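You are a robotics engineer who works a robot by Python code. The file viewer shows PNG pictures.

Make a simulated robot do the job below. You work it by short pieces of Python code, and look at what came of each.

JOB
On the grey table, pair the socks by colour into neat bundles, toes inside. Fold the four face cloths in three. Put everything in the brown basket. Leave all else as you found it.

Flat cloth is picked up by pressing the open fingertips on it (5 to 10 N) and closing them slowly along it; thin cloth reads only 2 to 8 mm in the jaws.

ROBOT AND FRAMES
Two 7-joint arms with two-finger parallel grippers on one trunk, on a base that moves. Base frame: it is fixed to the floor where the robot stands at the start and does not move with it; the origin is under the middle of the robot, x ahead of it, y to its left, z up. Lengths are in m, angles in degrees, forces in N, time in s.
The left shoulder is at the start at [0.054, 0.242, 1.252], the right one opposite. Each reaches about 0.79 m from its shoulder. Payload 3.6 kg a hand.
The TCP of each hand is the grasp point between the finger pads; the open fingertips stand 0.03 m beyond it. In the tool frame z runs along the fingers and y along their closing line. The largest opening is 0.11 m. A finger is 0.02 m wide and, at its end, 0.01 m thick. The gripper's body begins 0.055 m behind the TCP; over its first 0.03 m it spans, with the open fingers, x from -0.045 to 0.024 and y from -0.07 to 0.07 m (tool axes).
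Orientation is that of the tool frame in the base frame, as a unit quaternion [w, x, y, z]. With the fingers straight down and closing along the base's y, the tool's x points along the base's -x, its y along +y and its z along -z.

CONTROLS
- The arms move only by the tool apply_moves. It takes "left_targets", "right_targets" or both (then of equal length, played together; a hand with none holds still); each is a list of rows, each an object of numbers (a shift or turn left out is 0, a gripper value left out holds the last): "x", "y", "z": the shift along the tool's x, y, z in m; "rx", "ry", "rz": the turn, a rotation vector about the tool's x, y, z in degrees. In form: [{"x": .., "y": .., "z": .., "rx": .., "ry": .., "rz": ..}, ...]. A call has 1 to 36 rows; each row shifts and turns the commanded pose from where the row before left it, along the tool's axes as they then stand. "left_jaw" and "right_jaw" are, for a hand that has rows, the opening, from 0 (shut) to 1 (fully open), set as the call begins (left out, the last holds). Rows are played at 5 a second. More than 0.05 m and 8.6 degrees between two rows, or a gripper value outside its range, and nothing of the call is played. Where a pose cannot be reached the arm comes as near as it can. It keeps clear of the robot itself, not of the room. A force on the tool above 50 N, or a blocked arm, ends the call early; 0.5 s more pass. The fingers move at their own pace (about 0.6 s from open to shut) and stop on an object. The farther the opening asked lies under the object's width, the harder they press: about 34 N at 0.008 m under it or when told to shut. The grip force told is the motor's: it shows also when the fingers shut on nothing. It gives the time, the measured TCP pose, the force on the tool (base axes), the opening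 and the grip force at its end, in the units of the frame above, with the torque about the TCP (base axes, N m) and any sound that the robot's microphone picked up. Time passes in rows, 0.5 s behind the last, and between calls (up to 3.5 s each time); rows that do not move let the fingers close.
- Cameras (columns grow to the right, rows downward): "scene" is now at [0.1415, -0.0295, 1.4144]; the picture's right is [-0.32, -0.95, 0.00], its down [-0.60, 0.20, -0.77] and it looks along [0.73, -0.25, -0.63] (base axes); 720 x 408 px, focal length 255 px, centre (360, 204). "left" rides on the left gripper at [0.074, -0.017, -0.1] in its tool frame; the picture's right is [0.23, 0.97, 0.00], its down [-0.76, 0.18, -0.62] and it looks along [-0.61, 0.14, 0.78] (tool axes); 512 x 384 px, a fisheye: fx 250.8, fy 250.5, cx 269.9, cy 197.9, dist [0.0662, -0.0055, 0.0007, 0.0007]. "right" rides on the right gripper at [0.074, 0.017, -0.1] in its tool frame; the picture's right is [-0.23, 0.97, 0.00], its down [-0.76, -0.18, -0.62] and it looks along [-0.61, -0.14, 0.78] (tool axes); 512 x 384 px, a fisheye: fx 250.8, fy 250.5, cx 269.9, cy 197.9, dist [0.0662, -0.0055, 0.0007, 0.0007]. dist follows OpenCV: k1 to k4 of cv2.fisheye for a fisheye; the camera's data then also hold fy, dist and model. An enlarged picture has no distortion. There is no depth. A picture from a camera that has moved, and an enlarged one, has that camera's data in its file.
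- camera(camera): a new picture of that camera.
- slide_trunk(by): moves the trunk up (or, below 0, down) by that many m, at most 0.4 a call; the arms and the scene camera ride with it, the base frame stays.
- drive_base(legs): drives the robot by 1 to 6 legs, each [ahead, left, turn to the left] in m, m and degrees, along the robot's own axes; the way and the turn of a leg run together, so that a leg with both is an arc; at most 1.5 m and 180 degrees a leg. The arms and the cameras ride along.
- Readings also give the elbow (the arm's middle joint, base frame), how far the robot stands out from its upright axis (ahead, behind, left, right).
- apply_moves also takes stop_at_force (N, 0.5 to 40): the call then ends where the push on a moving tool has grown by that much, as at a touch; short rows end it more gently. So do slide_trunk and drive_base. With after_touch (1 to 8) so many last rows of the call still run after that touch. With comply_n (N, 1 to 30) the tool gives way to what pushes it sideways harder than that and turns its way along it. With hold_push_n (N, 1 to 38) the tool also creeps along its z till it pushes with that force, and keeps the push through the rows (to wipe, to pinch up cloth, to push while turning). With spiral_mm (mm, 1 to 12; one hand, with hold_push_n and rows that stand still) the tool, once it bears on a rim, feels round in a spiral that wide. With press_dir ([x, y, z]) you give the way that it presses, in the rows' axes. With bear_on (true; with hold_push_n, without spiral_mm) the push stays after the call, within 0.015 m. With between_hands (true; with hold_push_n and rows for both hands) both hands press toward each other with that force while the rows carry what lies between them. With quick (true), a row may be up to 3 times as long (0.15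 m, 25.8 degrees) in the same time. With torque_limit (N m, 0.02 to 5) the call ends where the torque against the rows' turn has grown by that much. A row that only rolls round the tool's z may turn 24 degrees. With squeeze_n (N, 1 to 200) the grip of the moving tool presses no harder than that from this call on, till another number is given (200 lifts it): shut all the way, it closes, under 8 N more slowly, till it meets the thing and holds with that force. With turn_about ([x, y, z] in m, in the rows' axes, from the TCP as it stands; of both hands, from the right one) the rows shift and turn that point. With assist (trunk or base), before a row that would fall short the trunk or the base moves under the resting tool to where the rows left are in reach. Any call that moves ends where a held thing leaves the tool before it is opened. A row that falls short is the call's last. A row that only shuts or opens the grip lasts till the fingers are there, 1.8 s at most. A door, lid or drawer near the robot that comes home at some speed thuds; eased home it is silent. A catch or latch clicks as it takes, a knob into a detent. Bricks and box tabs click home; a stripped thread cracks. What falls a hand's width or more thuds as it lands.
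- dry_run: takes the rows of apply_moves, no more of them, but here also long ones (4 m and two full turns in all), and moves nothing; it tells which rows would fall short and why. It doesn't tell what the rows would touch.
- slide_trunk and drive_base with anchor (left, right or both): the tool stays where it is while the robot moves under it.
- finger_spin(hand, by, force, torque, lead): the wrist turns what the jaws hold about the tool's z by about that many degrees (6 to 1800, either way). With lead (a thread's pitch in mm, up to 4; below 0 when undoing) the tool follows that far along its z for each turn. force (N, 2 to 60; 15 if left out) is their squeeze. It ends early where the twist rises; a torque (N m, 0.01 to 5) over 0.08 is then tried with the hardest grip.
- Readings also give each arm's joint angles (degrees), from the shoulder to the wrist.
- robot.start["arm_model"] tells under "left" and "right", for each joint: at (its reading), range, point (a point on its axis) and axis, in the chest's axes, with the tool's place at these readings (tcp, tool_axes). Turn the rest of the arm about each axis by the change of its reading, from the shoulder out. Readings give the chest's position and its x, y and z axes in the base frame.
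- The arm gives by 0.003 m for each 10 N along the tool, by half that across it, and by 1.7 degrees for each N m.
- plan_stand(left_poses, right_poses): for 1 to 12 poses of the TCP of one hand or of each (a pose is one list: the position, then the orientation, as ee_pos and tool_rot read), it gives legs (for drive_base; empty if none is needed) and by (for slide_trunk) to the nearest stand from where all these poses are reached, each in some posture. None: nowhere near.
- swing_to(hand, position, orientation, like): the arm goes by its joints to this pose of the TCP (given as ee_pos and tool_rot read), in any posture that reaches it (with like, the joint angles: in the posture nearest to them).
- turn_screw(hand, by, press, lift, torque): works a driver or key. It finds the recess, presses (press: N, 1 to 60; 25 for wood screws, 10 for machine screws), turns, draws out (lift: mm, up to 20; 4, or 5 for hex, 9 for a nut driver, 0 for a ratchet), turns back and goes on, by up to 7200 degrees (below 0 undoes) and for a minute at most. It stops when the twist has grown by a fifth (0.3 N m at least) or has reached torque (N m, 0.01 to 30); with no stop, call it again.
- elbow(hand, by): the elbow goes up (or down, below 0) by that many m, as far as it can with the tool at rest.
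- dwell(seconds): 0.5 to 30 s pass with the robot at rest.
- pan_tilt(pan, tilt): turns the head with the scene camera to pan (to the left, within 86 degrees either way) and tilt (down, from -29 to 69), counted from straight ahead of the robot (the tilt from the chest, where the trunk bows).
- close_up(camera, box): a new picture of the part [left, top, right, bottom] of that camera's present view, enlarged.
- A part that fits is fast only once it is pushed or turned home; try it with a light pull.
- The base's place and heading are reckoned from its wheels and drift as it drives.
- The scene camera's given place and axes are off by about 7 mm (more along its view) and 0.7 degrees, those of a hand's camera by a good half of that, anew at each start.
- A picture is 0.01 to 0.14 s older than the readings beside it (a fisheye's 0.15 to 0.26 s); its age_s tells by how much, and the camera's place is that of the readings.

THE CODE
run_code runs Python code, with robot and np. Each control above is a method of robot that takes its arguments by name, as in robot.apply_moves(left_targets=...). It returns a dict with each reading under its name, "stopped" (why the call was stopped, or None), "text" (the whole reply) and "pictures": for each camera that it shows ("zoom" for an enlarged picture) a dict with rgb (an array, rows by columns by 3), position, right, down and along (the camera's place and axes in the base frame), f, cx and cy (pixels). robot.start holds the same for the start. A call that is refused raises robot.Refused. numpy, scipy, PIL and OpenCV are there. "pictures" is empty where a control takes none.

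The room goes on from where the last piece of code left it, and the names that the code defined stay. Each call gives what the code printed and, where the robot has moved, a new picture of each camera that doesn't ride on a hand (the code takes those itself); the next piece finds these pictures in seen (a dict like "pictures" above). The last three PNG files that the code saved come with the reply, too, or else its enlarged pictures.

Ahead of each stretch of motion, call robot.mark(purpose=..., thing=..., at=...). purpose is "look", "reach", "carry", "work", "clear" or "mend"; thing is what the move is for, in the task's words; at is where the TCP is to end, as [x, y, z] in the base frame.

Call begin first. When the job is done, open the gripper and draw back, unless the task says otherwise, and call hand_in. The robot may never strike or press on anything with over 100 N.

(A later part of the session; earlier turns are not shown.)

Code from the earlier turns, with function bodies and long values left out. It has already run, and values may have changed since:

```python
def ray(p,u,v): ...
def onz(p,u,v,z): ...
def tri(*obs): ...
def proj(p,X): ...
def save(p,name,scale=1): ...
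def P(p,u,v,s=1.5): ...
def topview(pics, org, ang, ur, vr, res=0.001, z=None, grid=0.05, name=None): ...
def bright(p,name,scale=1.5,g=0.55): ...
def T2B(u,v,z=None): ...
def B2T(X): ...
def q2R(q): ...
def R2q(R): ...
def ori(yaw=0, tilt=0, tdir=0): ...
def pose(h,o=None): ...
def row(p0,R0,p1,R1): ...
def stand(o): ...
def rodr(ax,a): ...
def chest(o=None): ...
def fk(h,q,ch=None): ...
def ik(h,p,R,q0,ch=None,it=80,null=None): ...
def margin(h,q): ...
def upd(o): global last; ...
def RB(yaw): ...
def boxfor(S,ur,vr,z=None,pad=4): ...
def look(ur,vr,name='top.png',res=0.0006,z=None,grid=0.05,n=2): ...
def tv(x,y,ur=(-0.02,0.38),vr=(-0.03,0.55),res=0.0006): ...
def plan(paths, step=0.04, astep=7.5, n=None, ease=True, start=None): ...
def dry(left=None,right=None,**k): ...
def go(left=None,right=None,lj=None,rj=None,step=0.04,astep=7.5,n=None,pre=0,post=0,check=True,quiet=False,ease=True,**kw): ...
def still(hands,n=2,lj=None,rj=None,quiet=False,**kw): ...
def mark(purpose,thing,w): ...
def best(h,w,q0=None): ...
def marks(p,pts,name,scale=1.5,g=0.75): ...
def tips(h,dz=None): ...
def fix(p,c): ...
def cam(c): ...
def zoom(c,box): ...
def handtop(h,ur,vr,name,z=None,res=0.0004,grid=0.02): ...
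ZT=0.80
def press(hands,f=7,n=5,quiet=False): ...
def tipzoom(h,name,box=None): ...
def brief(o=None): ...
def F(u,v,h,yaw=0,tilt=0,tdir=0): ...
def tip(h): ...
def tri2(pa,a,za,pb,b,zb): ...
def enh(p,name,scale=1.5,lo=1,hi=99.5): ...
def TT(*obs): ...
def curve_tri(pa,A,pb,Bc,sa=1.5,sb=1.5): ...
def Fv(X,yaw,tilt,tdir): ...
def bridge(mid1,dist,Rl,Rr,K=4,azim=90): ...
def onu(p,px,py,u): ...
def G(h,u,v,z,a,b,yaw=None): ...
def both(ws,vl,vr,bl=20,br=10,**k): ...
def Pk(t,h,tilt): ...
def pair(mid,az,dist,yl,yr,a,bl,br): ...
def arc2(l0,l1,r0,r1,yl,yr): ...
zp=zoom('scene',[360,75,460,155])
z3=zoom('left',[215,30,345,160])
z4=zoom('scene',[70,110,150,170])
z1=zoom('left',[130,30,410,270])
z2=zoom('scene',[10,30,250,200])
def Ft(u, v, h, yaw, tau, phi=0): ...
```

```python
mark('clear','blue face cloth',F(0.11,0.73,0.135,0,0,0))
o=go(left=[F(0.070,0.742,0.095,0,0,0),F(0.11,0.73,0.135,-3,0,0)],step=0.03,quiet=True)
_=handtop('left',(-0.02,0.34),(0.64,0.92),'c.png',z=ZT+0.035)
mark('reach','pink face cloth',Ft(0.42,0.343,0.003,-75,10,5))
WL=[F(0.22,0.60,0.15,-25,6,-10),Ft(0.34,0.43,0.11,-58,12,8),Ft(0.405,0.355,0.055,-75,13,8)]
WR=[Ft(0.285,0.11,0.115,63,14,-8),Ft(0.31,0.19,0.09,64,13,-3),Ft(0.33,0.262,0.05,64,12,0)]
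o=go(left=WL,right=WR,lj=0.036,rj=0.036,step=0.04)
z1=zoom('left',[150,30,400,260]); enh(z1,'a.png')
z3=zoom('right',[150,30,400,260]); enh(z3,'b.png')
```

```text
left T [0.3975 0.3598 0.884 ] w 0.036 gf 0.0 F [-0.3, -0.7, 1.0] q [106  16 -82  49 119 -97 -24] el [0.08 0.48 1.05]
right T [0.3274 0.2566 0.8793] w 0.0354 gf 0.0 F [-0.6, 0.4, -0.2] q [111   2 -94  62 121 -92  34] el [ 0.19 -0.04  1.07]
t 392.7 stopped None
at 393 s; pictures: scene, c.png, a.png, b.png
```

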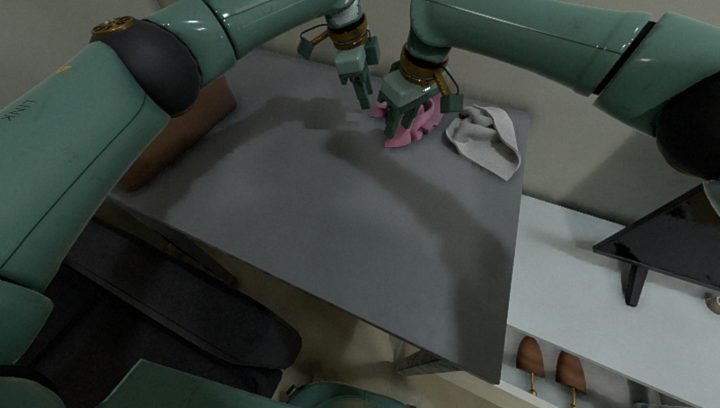

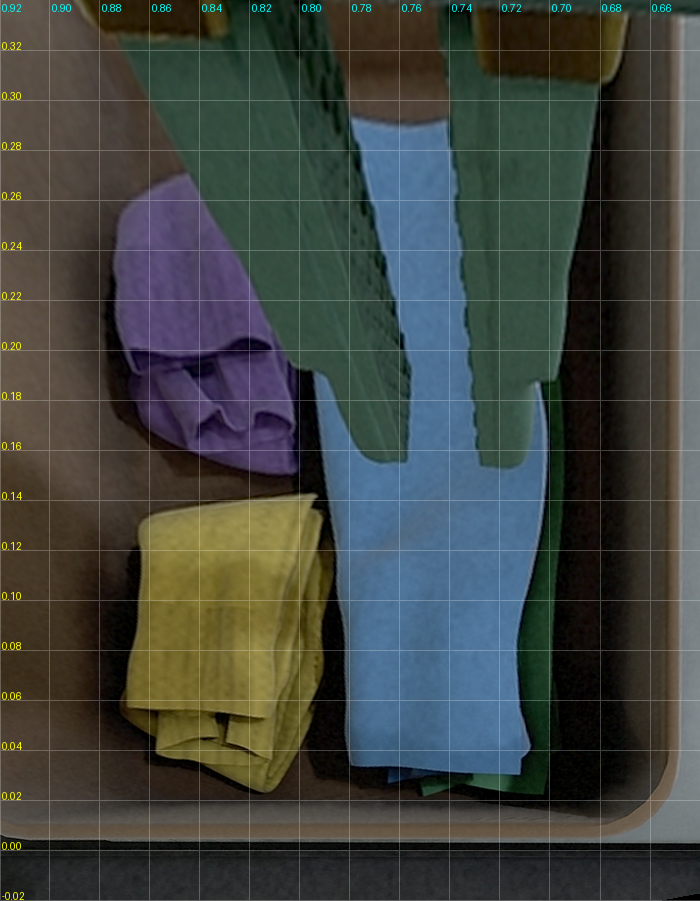

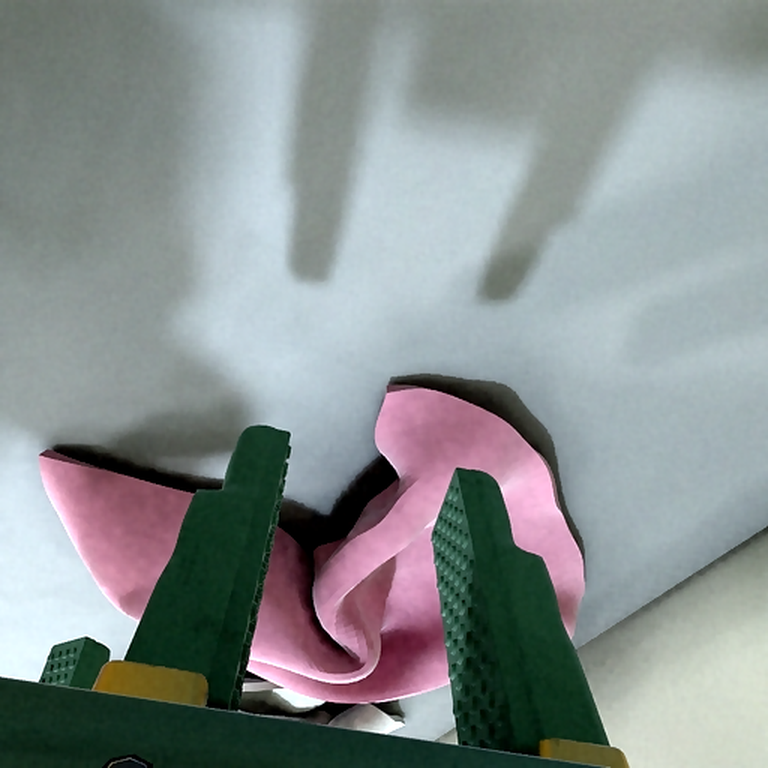

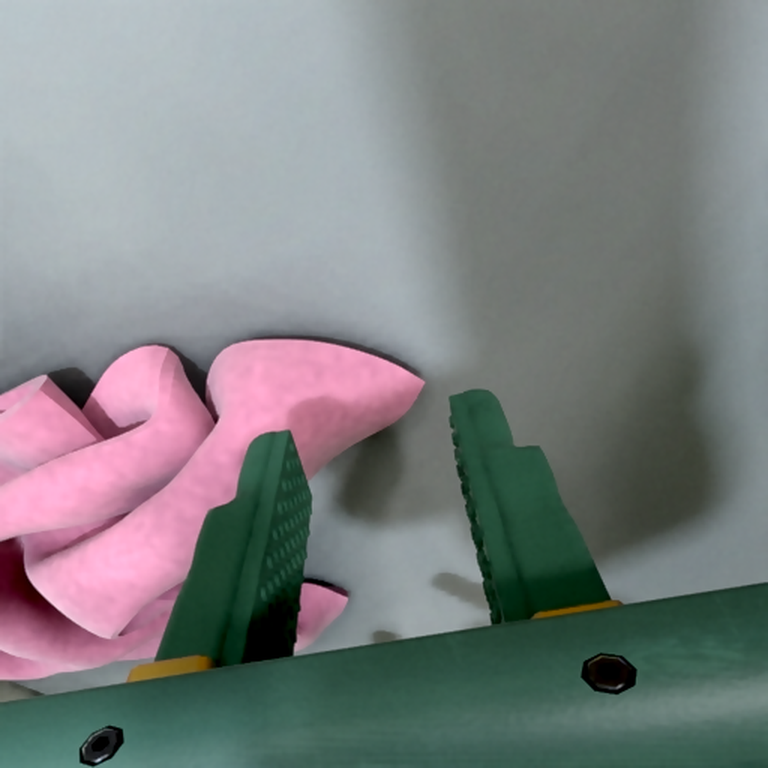

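```python
print('A',TT(P(z1,40,454),P(z3,424,381)),TT(P(z1,40,454),P(zp,347,552)),TT(P(z3,424,381),P(zp,347,552)))
print('B',TT(P(z1,388,388),P(z3,348,596)),TT(P(z1,388,388),P(zp,244,320)))
for zz in (0.003,0.008):
    print(zz,'A',B2T(onz(z3,424/1.5,381/1.5,ZT+zz)),'B',B2T(onz(z1,388/1.5,388/1.5,ZT+zz)))
_=handtop('left',(0.37,0.52),(0.27,0.41),'a.png',z=ZT+0.006,res=0.00025,grid=0.01); _=handtop('right',(0.29,0.44),(0.20,0.34),'b.png',z=ZT+0.006,res=0.00025,grid=0.01)
```

```text
A (array([0.327 , 0.281 , 0.0041]), [0.0022, 0.0022]) (array([0.3288, 0.282 , 0.0052]), [0.0006, 0.0006]) (array([0.3243, 0.2803, 0.0079]), [0.0012, 0.0012])
B (array([0.4153, 0.3504, 0.0035]), [0.0027, 0.0027]) (array([0.4167, 0.3505, 0.0037]), [0.0016, 0.0016])
0.003 A [0.3252 0.282  0.803 ] B [0.4185 0.3487 0.803 ]
0.008 A [0.3237 0.2788 0.808 ] B [0.4161 0.3518 0.808 ]
at 393 s; pictures: a.png, b.png
```

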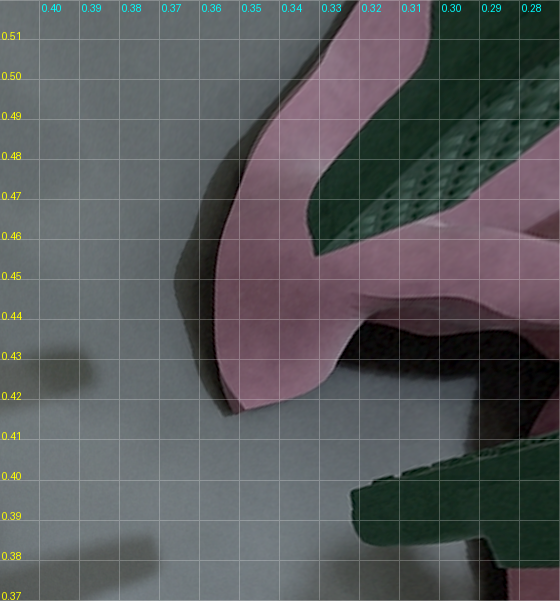

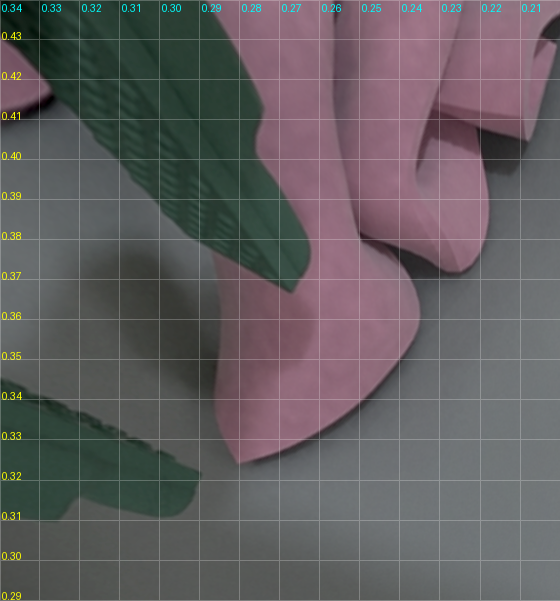

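```python
wl=Ft(0.4265,0.342,0.016,-76,10,4); wr=Ft(0.3365,0.2745,0.014,64,8,0)
o=go(left=[Ft(0.422,0.345,0.036,-76,11,5),wl],right=[Ft(0.335,0.272,0.033,64,9,0),wr],lj=0.029,step=0.015,quiet=True)
press(['left','right'],7,n=4)
z1=zoom('left',[180,70,380,250]); enh(z1,'a.png')
z3=zoom('right',[170,70,370,250]); enh(z3,'b.png')
```

```text
Traceback (most recent call last):
  File "code126", line 2, in <module>
    o=go(left=[Ft(0.422,0.345,0.036,-76,11,5),wl],right=[Ft(0.335,0.272,0.033,64,9,0),wr],lj=0.029,step=0.015,quiet=True)
  File "code17", line 44, in go
    if 'every row is in reach' not in o['text']: raise RuntimeError(o['text'])
                                                 ^^^^^^^^^^^^^^^^^^^^^^^^^^^^^
RuntimeError: left hand would fall short: row 4 (row 4: the arm is stretched; short by 0.011 m and 1.0 degrees; the last pose is in reach with the trunk moved by -0.15 m; with assist the robot looks for a place from which the rows are in reach)
at 393 s; pictures: scene
```

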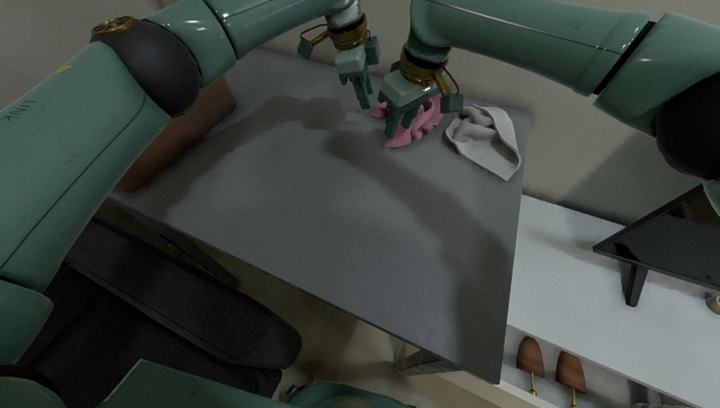

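```python
wl=Ft(0.429,0.338,0.016,-66,15,5); wr=Ft(0.3365,0.2745,0.014,64,8,0)
dry([wl,Ft(0.43,0.336,0.0,-66,15,5)],None)
o=go(left=[Ft(0.422,0.343,0.036,-68,15,6),wl],right=[Ft(0.335,0.272,0.033,64,9,0),wr],lj=0.029,step=0.015,quiet=True)
press(['left','right'],7,n=4)
z1=zoom('left',[180,70,380,250]); enh(z1,'a.png')
z3=zoom('right',[170,70,370,250]); enh(z3,'b.png')
```

```text
DRY: every row is in reach
left T [0.4253 0.3419 0.8357] w 0.0292 gf 0.0 F [-0.5, 0.8, 6.2] q [102   2 -81  22 117 -92 -30] el [0.1  0.4  1.03]
right T [0.3354 0.2717 0.8333] w 0.0354 gf 0.0 F [-2.0, 0.3, 6.6] q [106  -6 -94  48 120 -93  28] el [0.17 0.   1.04]
t 396.2 stopped None
at 396 s; pictures: scene, a.png, b.png
```

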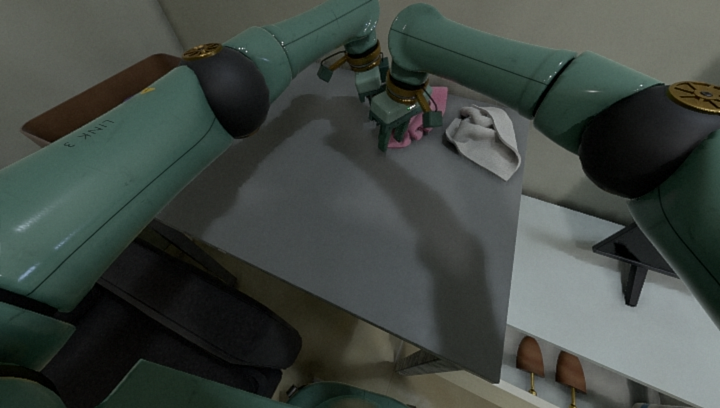

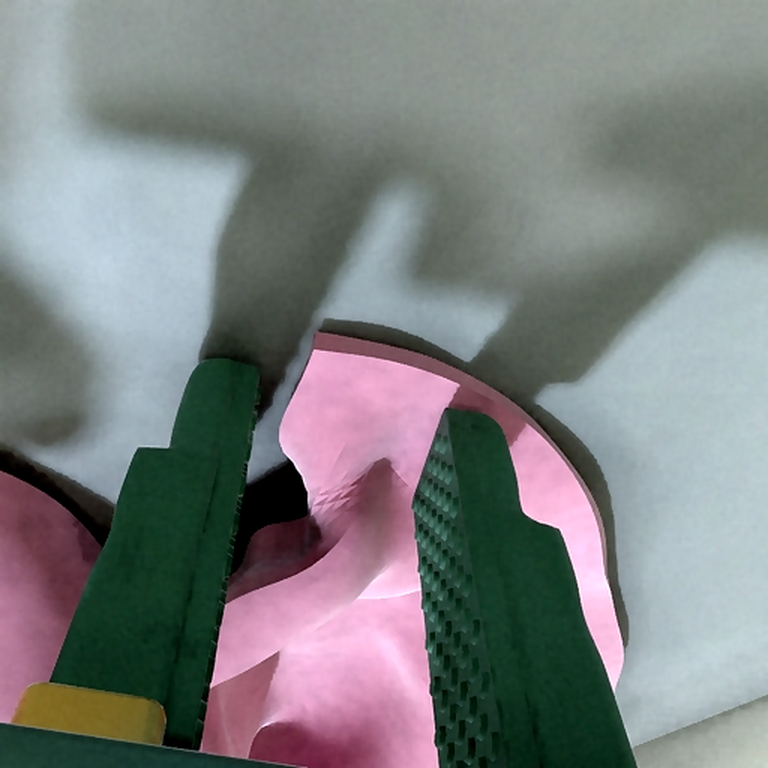

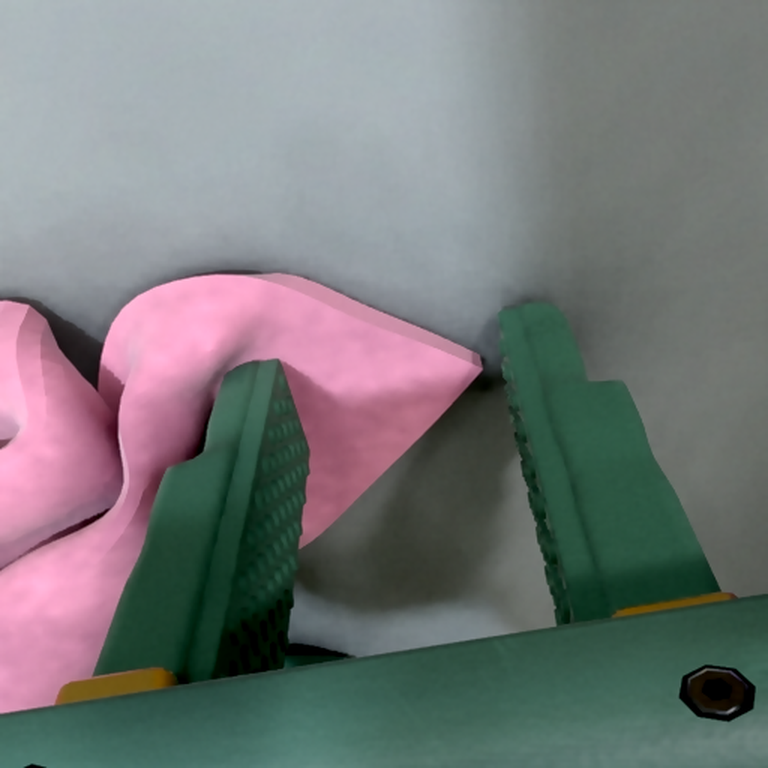

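```python
still(['left','right'],n=4,lj=0,rj=0,hold_push_n=7,squeeze_n=30)
z1=zoom('left',[180,70,380,250]); enh(z1,'a.png')
z3=zoom('right',[170,70,370,250]); enh(z3,'b.png')
```

```text
left T [0.4256 0.3415 0.8361] w 0.0051 gf 29.7 F [1.1, -0.6, 7.2] q [102   3 -81  24 117 -92 -30] el [0.1  0.4  1.03]
right T [0.3353 0.2722 0.8334] w 0.0031 gf 34.0 F [-1.6, -0.6, 5.9] q [106  -6 -94  47 120 -93  28] el [0.17 0.   1.04]
t 397.9 stopped None
at 398 s; pictures: scene, a.png, b.png
```

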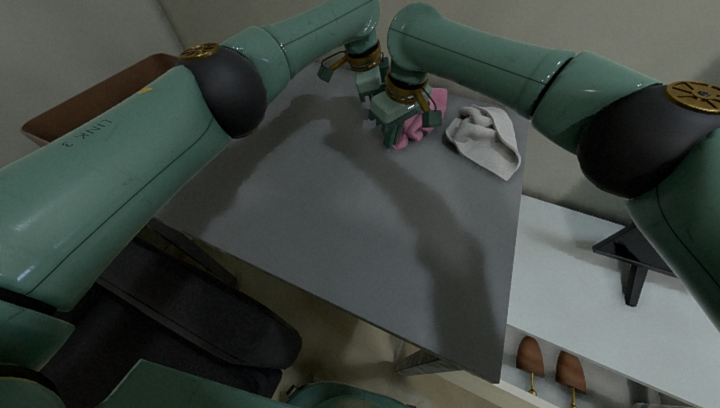

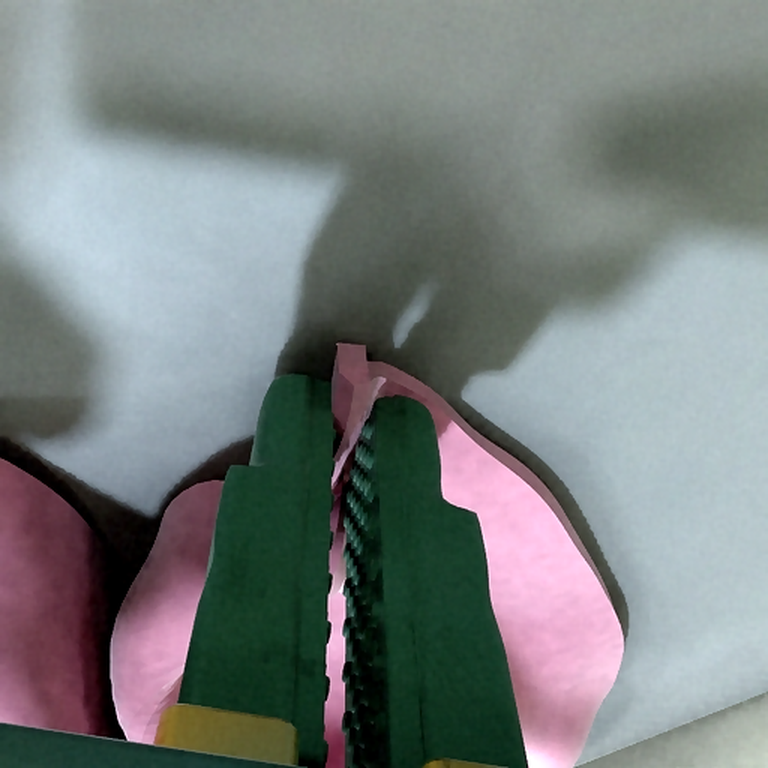

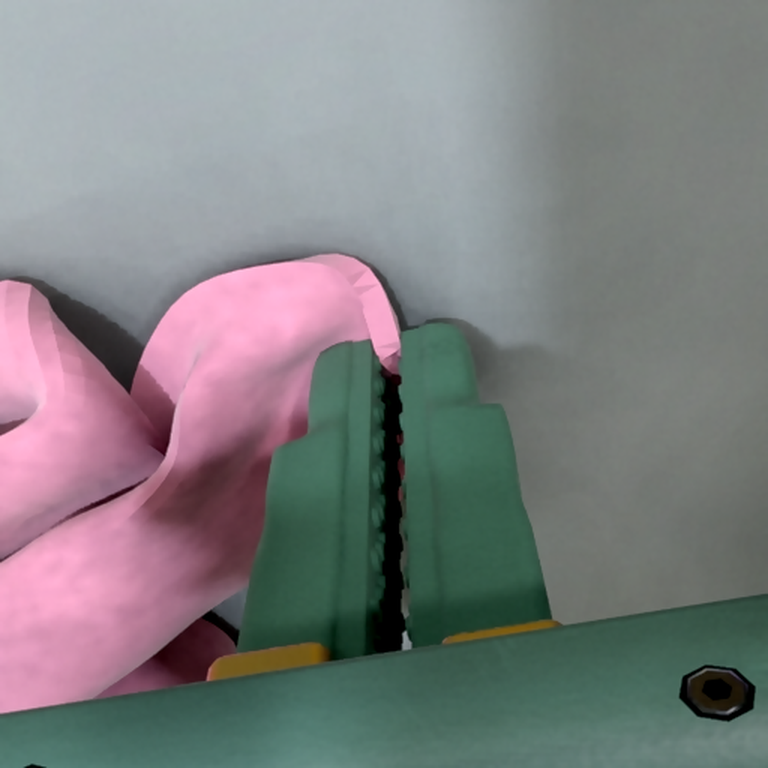

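```python
ps=[pair((0.378,0.308,0.055),42,0.125,-68,66,10,12,10),pair((0.335,0.29,0.16),68,0.16,-78,76,16,13,16),pair((0.285,0.25,0.255),85,0.19,-87,86,22,14,21),pair((0.265,0.205,0.275),90,0.203,-90,90,24,14,22)]
mark('work','pink face cloth',ps[-1][0])
o=go(left=[p[0] for p in ps],right=[p[1] for p in ps],step=0.03,post=2)
z1=zoom('left',[150,10,400,240]); z2=zoom('scene',[330,0,590,190]); z3=zoom('right',[150,10,400,240])
for z,n in ((z1,'a.png'),(z2,'b.png'),(z3,'c.png')): enh(z,n)
```

```text
left T [0.2545 0.3135 1.1001] w 0.0048 gf 29.0 F [-2.3, -2.8, 1.1] q [ 126   35  -75   96  133 -109   -1] el [0.01 0.56 1.15]
right T [0.2552 0.0919 1.0969] w 0.0027 gf 34.0 F [0.7, 2.6, 0.1] q [ 132   39  -79  110  128 -101   27] el [ 0.14 -0.24  1.16]
t 401.0 stopped None
at 402 s; pictures: scene, a.png, b.png, c.png
```

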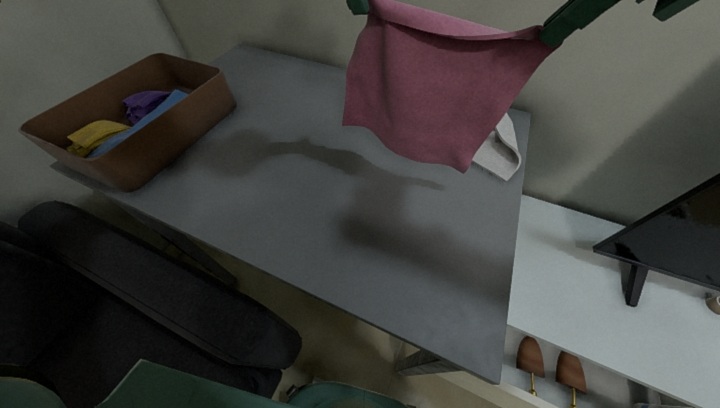

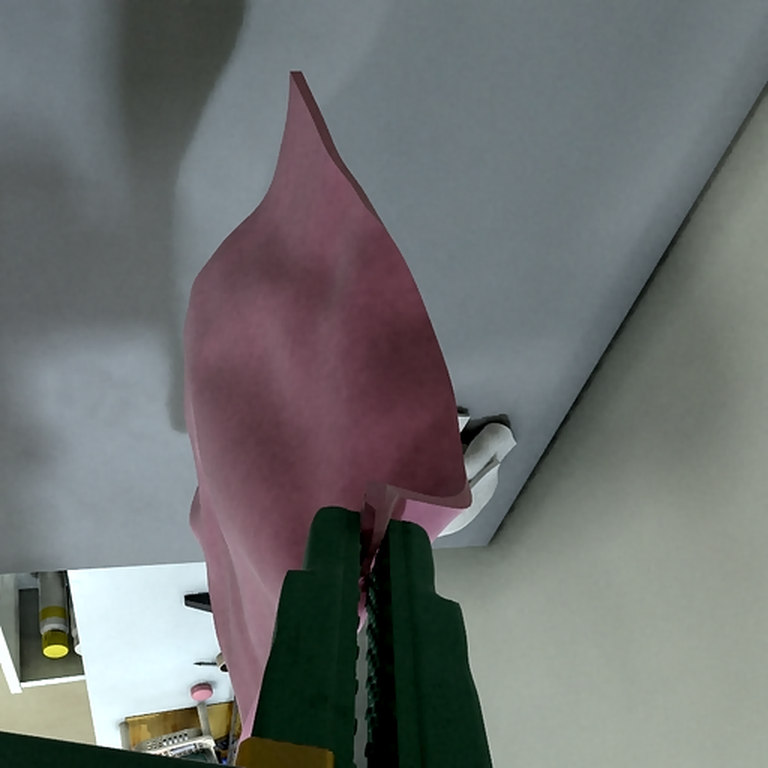

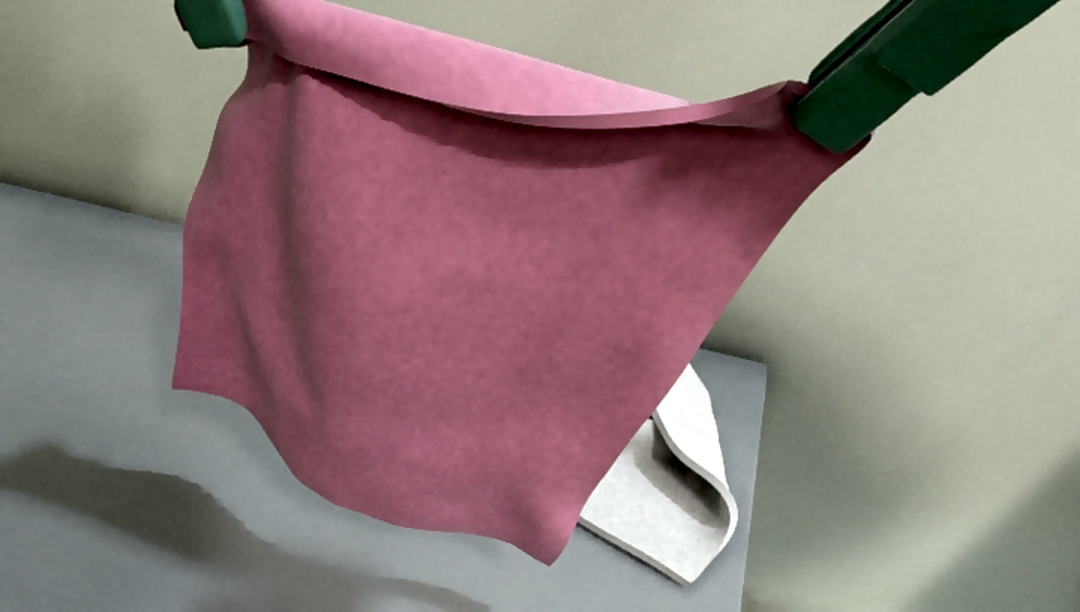

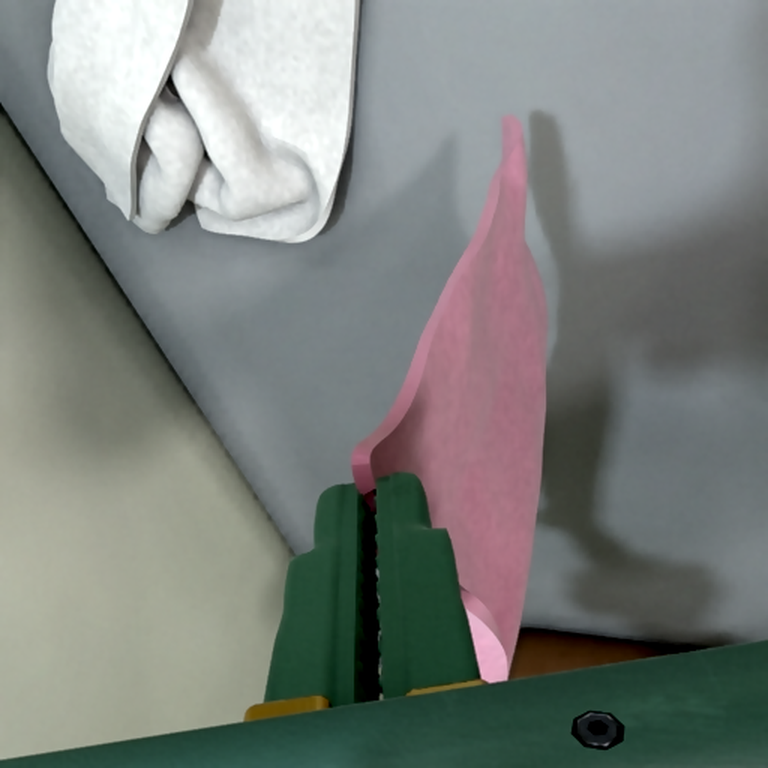

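```python
print(TT(P(z2,173,389),P(z1,294,72)),TT(P(z2,550,565),P(z3,515,117)))
print(tip('left'),tip('right'))
curve_tri(z2,[(250,412),(310,488),(400,525),(500,541)],z1,[(290,75),(280,170),(255,210),(195,280),(185,340),(190,420),(197,490),(190,520)])
```

```text
(array([0.2934, 0.3543, 0.0745]), [0.0003, 0.0003]) (array([0.2754, 0.1168, 0.0466]), [0.0002, 0.0002])
[0.2661 0.3067 0.2733] [0.2666 0.1024 0.2712]
(250, 412) [0.2539 0.2884 0.1077] [0.0, 0.0] [195. 282.]
(310, 488) [0.2618 0.2535 0.0611] [0.0002, 0.0002] [190. 308.]
(400, 525) [0.2642 0.1998 0.0526] [0.0, 0.0] [188. 394.]
(500, 541) [0.2695 0.1465 0.0581] [0.0002, 0.0002] [195. 473.]
at 402 s; pictures: none, as the robot has not moved
```

```python
ws=[(0.278,0.245,24),(0.262,0.208,23),(0.200,0.153,17),(0.135,0.106,9)]
WL=[G('left',u,0.301,h-0.013,a,14) for u,h,a in ws]; WR=[G('right',u,0.101,h,a,22) for u,h,a in ws]
mark('work','pink face cloth',WL[-1])
o=go(left=WL,right=WR,step=0.022)
z1=zoom('left',[130,10,400,230]); z2=zoom('scene',[270,80,580,320]); z3=zoom('right',[130,10,400,230])
for z,n in ((z1,'a.png'),(z2,'b.png'),(z3,'c.png')): enh(z,n)
```

```text
left T [0.1315 0.3076 0.9216] w 0.0048 gf 28.5 F [-0.8, -1.2, 0.9] q [110  48 -81 129 124 -98  10] el [-0.02  0.61  1.06]
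right T [0.1305 0.0892 0.9342] w 0.0027 gf 34.2 F [-0.6, 1.2, 0.1] q [116  44 -85 139 114 -88  43] el [ 0.15 -0.27  1.09]
t 404.5 stopped None
at 405 s; pictures: scene, a.png, b.png, c.png
```

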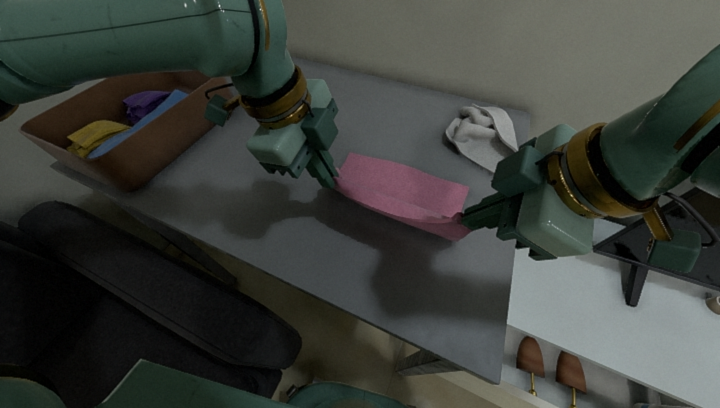

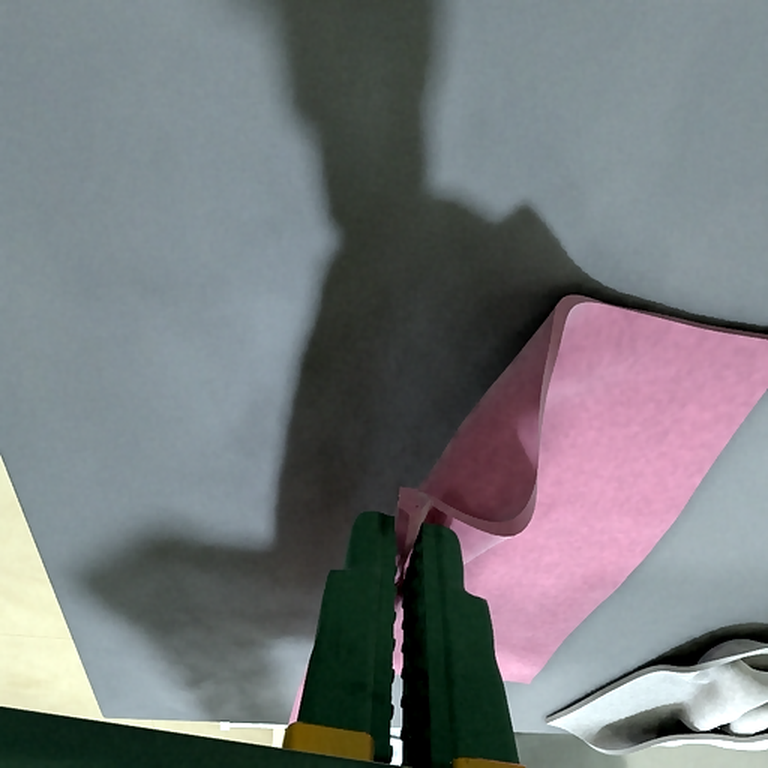

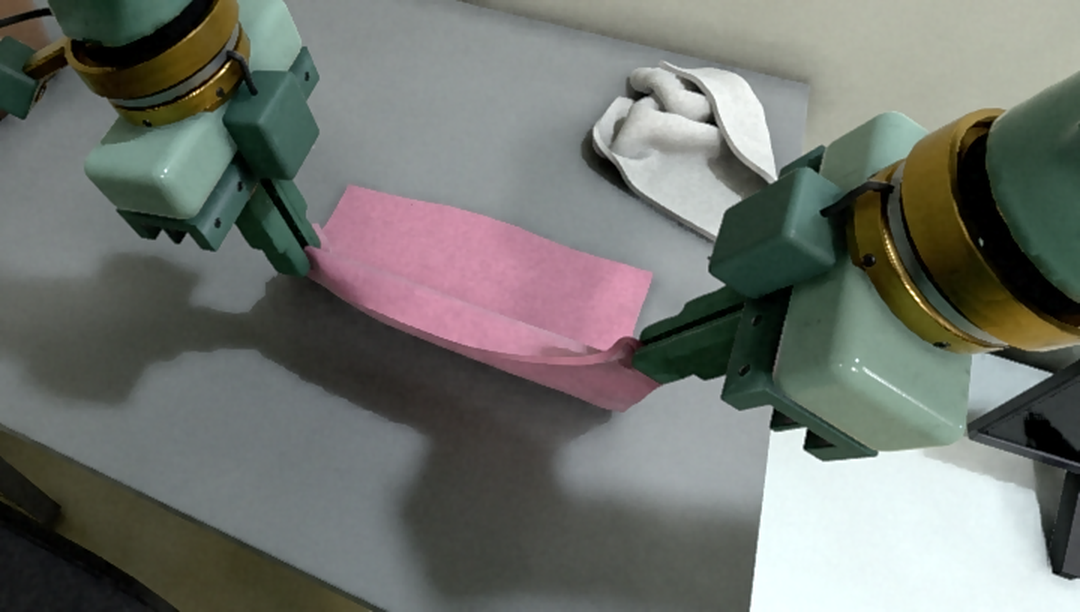

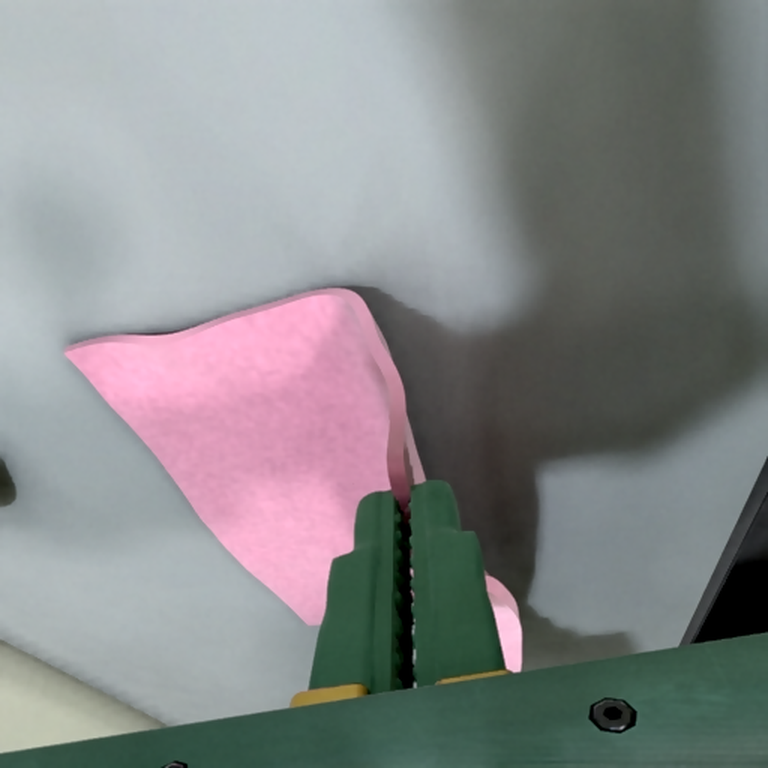

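```python
pics,raw=look((0.08,0.38),(0.03,0.40),n=2,res=0.0004,grid=0.02,z=ZT+0.004)
z4=zoom('left',[200,30,470,250]); enh(z4,'a.png')
print('R',B2T(onz(z3,65/1.5,351/1.5,ZT+0.004)),B2T(onz(z3,310/1.5,292/1.5,ZT+0.004)), TT(P(z3,65,351),P(z2,652,271)))
print('L',B2T(onz(z1,767/1.5,335/1.5,ZT+0.004)),B2T(onz(z1,610/1.5,303/1.5,ZT+0.004)))
print('Lcorner',B2T(onz(z2,348/1.5,186/1.5,ZT+0.004)))
print(tip('left'),tip('right'))
```

```text
R [0.2858 0.0921 0.804 ] [0.1763 0.0901 0.804 ] (array([0.2946, 0.0958, 0.0002]), [0.0038, 0.0038])
L [0.2754 0.3438 0.804 ] [0.209  0.3415 0.804 ]
Lcorner [0.2822 0.3441 0.804 ]
[0.1361 0.3005 0.0928] [0.1348 0.1004 0.1067]
at 405 s; pictures: top.png, a.png
```

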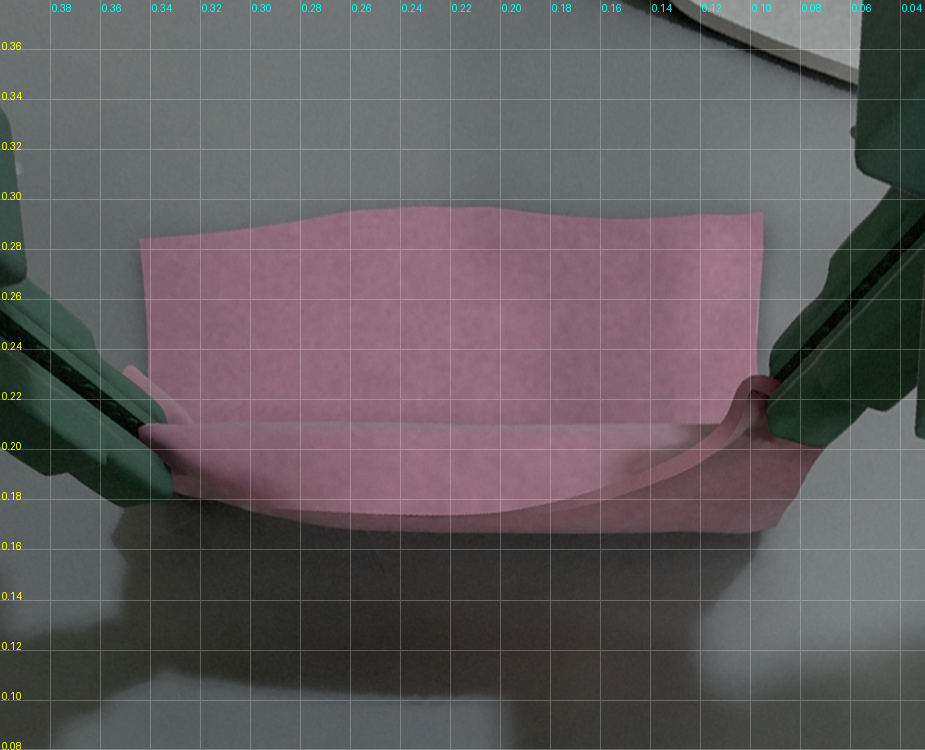

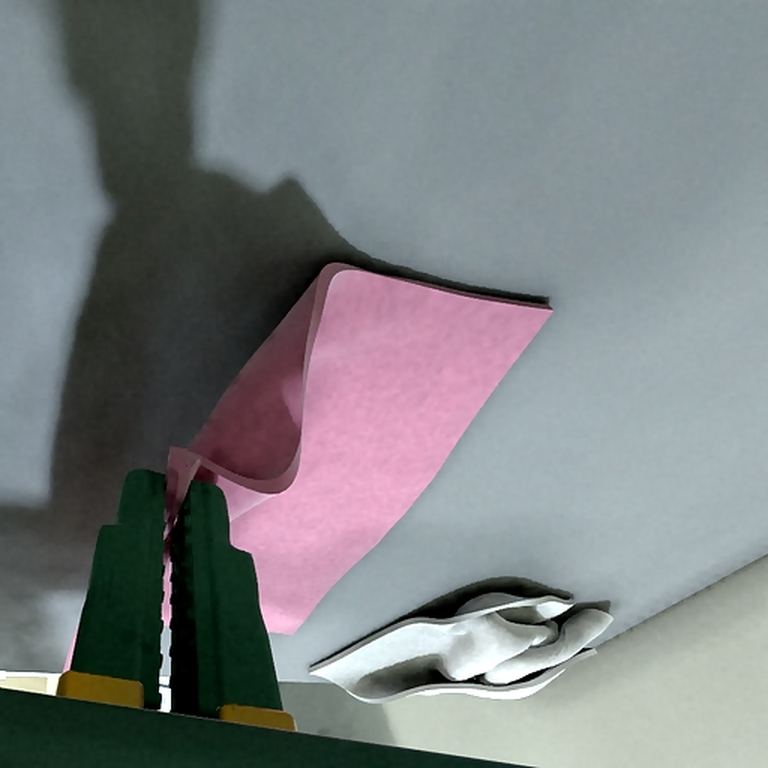

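```python
WL=[G('left',0.086,0.306,0.070,-4,14,-89),G('left',0.108,0.310,0.064,-12,13,-89),G('left',0.138,0.314,0.048,-22,12,-89),G('left',0.160,0.316,0.024,-30,12,-89)]
WR=[G('right',0.090,0.108,0.080,-2,20,91),G('right',0.114,0.112,0.072,-8,18,91),G('right',0.146,0.116,0.052,-18,17,91),G('right',0.168,0.118,0.022,-28,16,91)]
mark('work','pink face cloth',WL[-1])
o=go(left=WL,right=WR,step=0.02)
z1=zoom('left',[130,30,400,250]); z2=zoom('scene',[270,80,580,320]); z3=zoom('right',[130,30,400,250])
for z,n in ((z1,'a.png'),(z2,'b.png'),(z3,'c.png')): enh(z,n)
```

```text
left T [0.1744 0.3214 0.849 ] w 0.0044 gf 27.5 F [0.1, 0.1, -1.4] q [ 106   30  -96   87  159 -120   -2] el [0.05 0.54 1.04]
right T [0.1815 0.1108 0.848 ] w 0.0027 gf 33.6 F [-0.6, 0.6, 0.2] q [102  34 -90 101 144 -96  13] el [ 0.18 -0.21  1.02]
t 407.1 stopped None
at 408 s; pictures: scene, a.png, b.png, c.png
```

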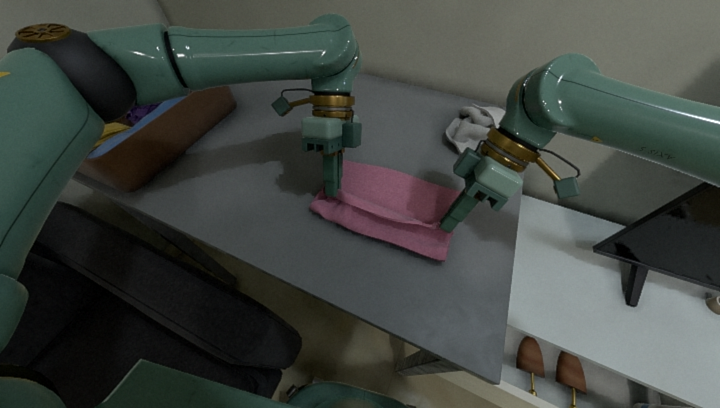

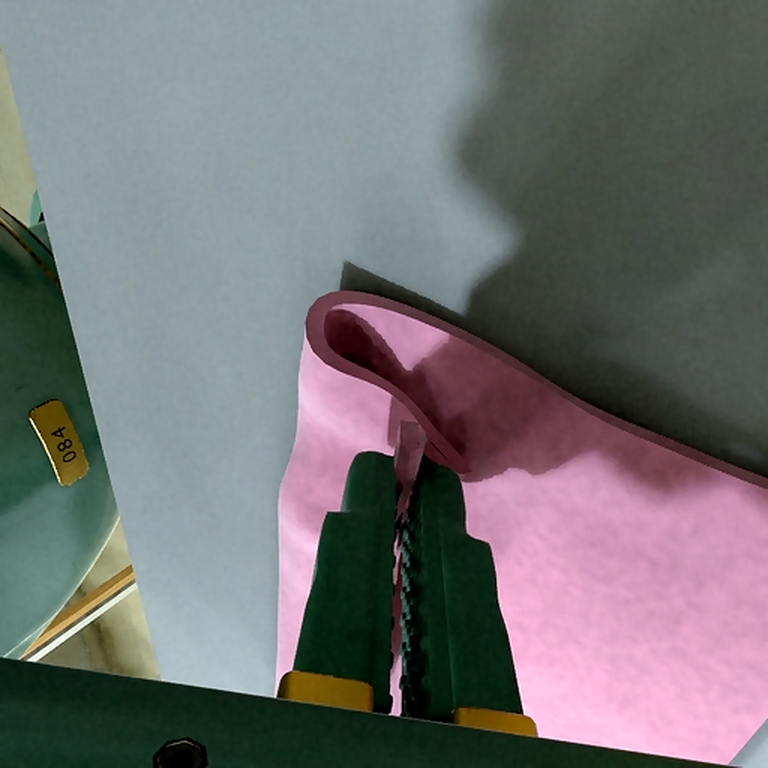

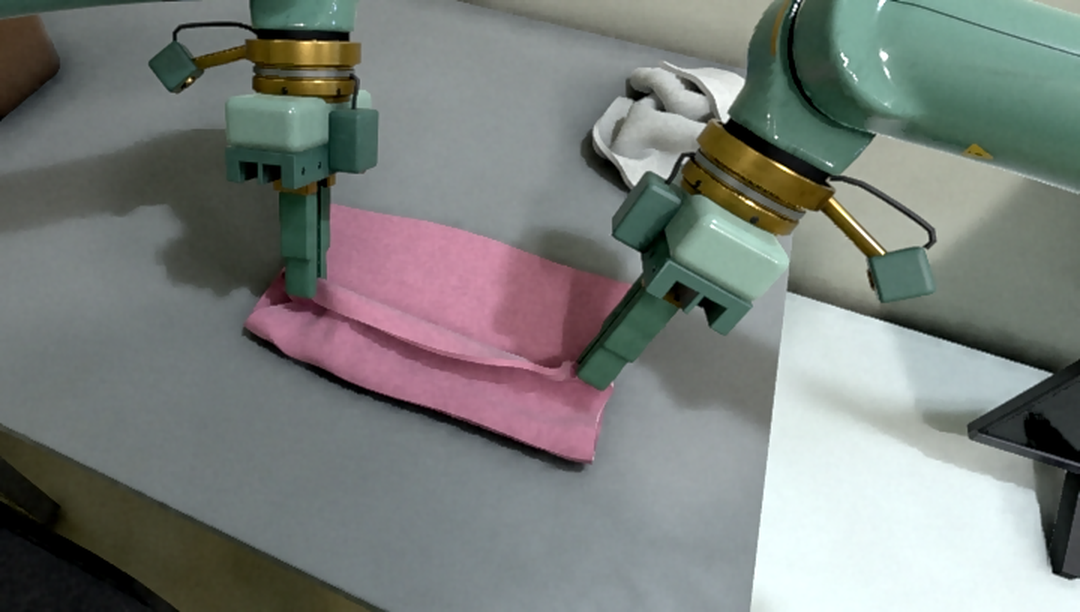

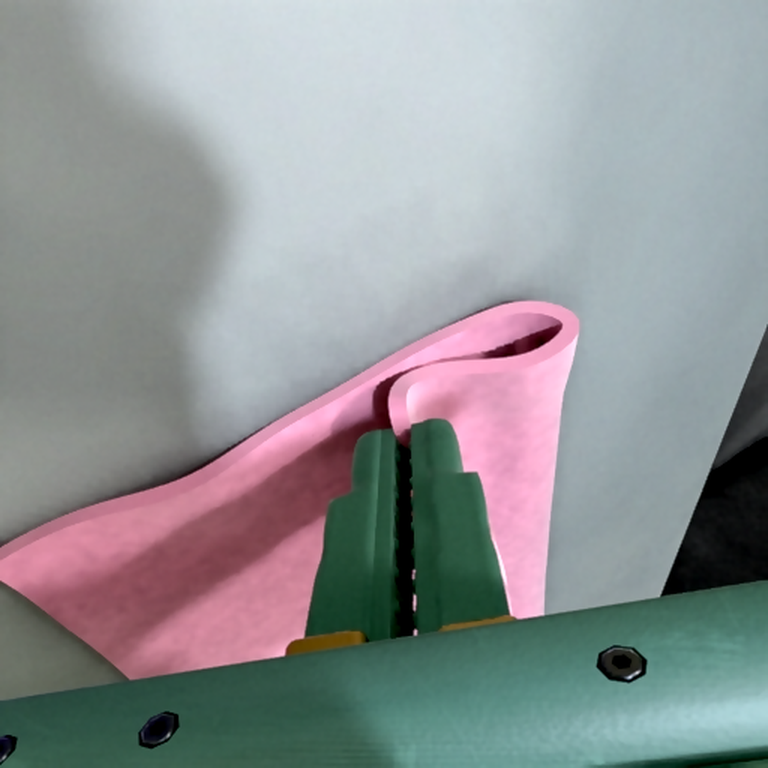

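```python
pics,raw=look((0.06,0.34),(0.03,0.40),n=2,res=0.0004,grid=0.02,z=ZT+0.008)
print(TT(P(z2,245,326),P(z1,306,325)),TT(P(z2,593,458),P(z3,579,326)))
```

```text
(array([0.1194, 0.3424, 0.0156]), [0.0004, 0.0004]) (array([0.1188, 0.1015, 0.0231]), [0.0019, 0.0019])
at 412 s; pictures: top.png
```

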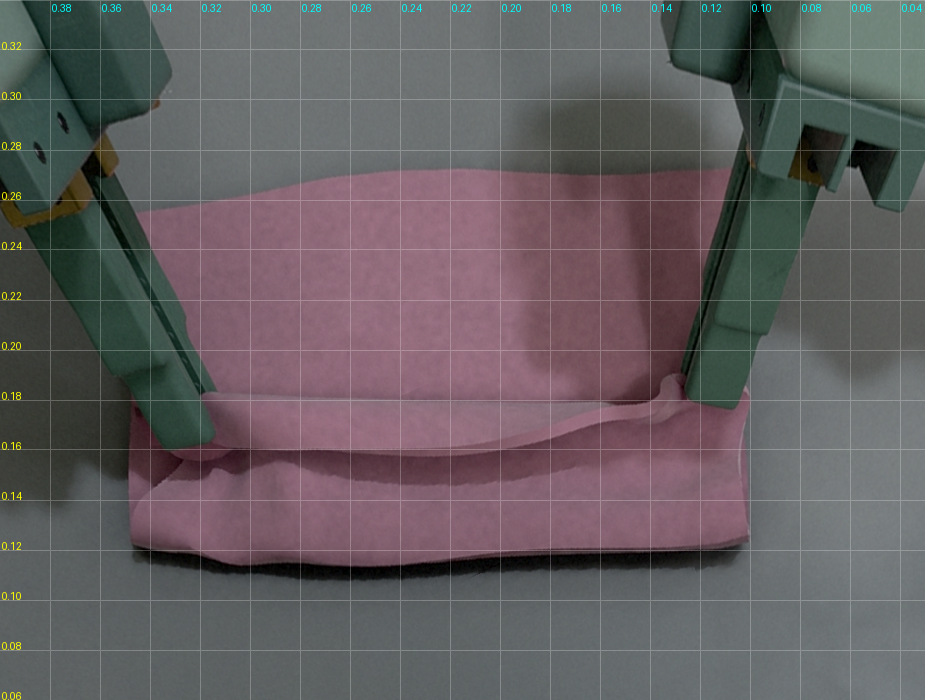

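```python
WL=[G('left',0.140,0.318,0.042,-28,12,-89),G('left',0.108,0.320,0.044,-26,12,-89),G('left',0.120,0.321,0.027,-30,12,-89)]
WR=[G('right',0.148,0.119,0.046,-24,16,91),G('right',0.118,0.120,0.050,-22,16,91),G('right',0.139,0.121,0.023,-28,16,91)]
mark('mend','pink face cloth',WL[-1])
o=go(left=WL,right=WR,step=0.014)
z1=zoom('left',[130,30,400,250]); z2=zoom('scene',[270,80,580,320]); z3=zoom('right',[130,30,400,250])
for z,n in ((z1,'a.png'),(z3,'c.png')): enh(z,n)
pics,raw=look((0.06,0.34),(0.03,0.40),n=2,res=0.0004,grid=0.02,z=ZT+0.008)
```

```text
left T [0.1344 0.3257 0.8531] w 0.0044 gf 28.1 F [0.0, -0.1, -1.7] q [ 107   36  -95   99  158 -116    1] el [0.03 0.57 1.04]
right T [0.153  0.1139 0.8481] w 0.0027 gf 33.7 F [-0.2, 1.6, 0.5] q [102  35 -91 107 142 -92  16] el [ 0.18 -0.22  1.02]
t 414.3 stopped None
at 416 s; pictures: scene, a.png, c.png, top.png
```

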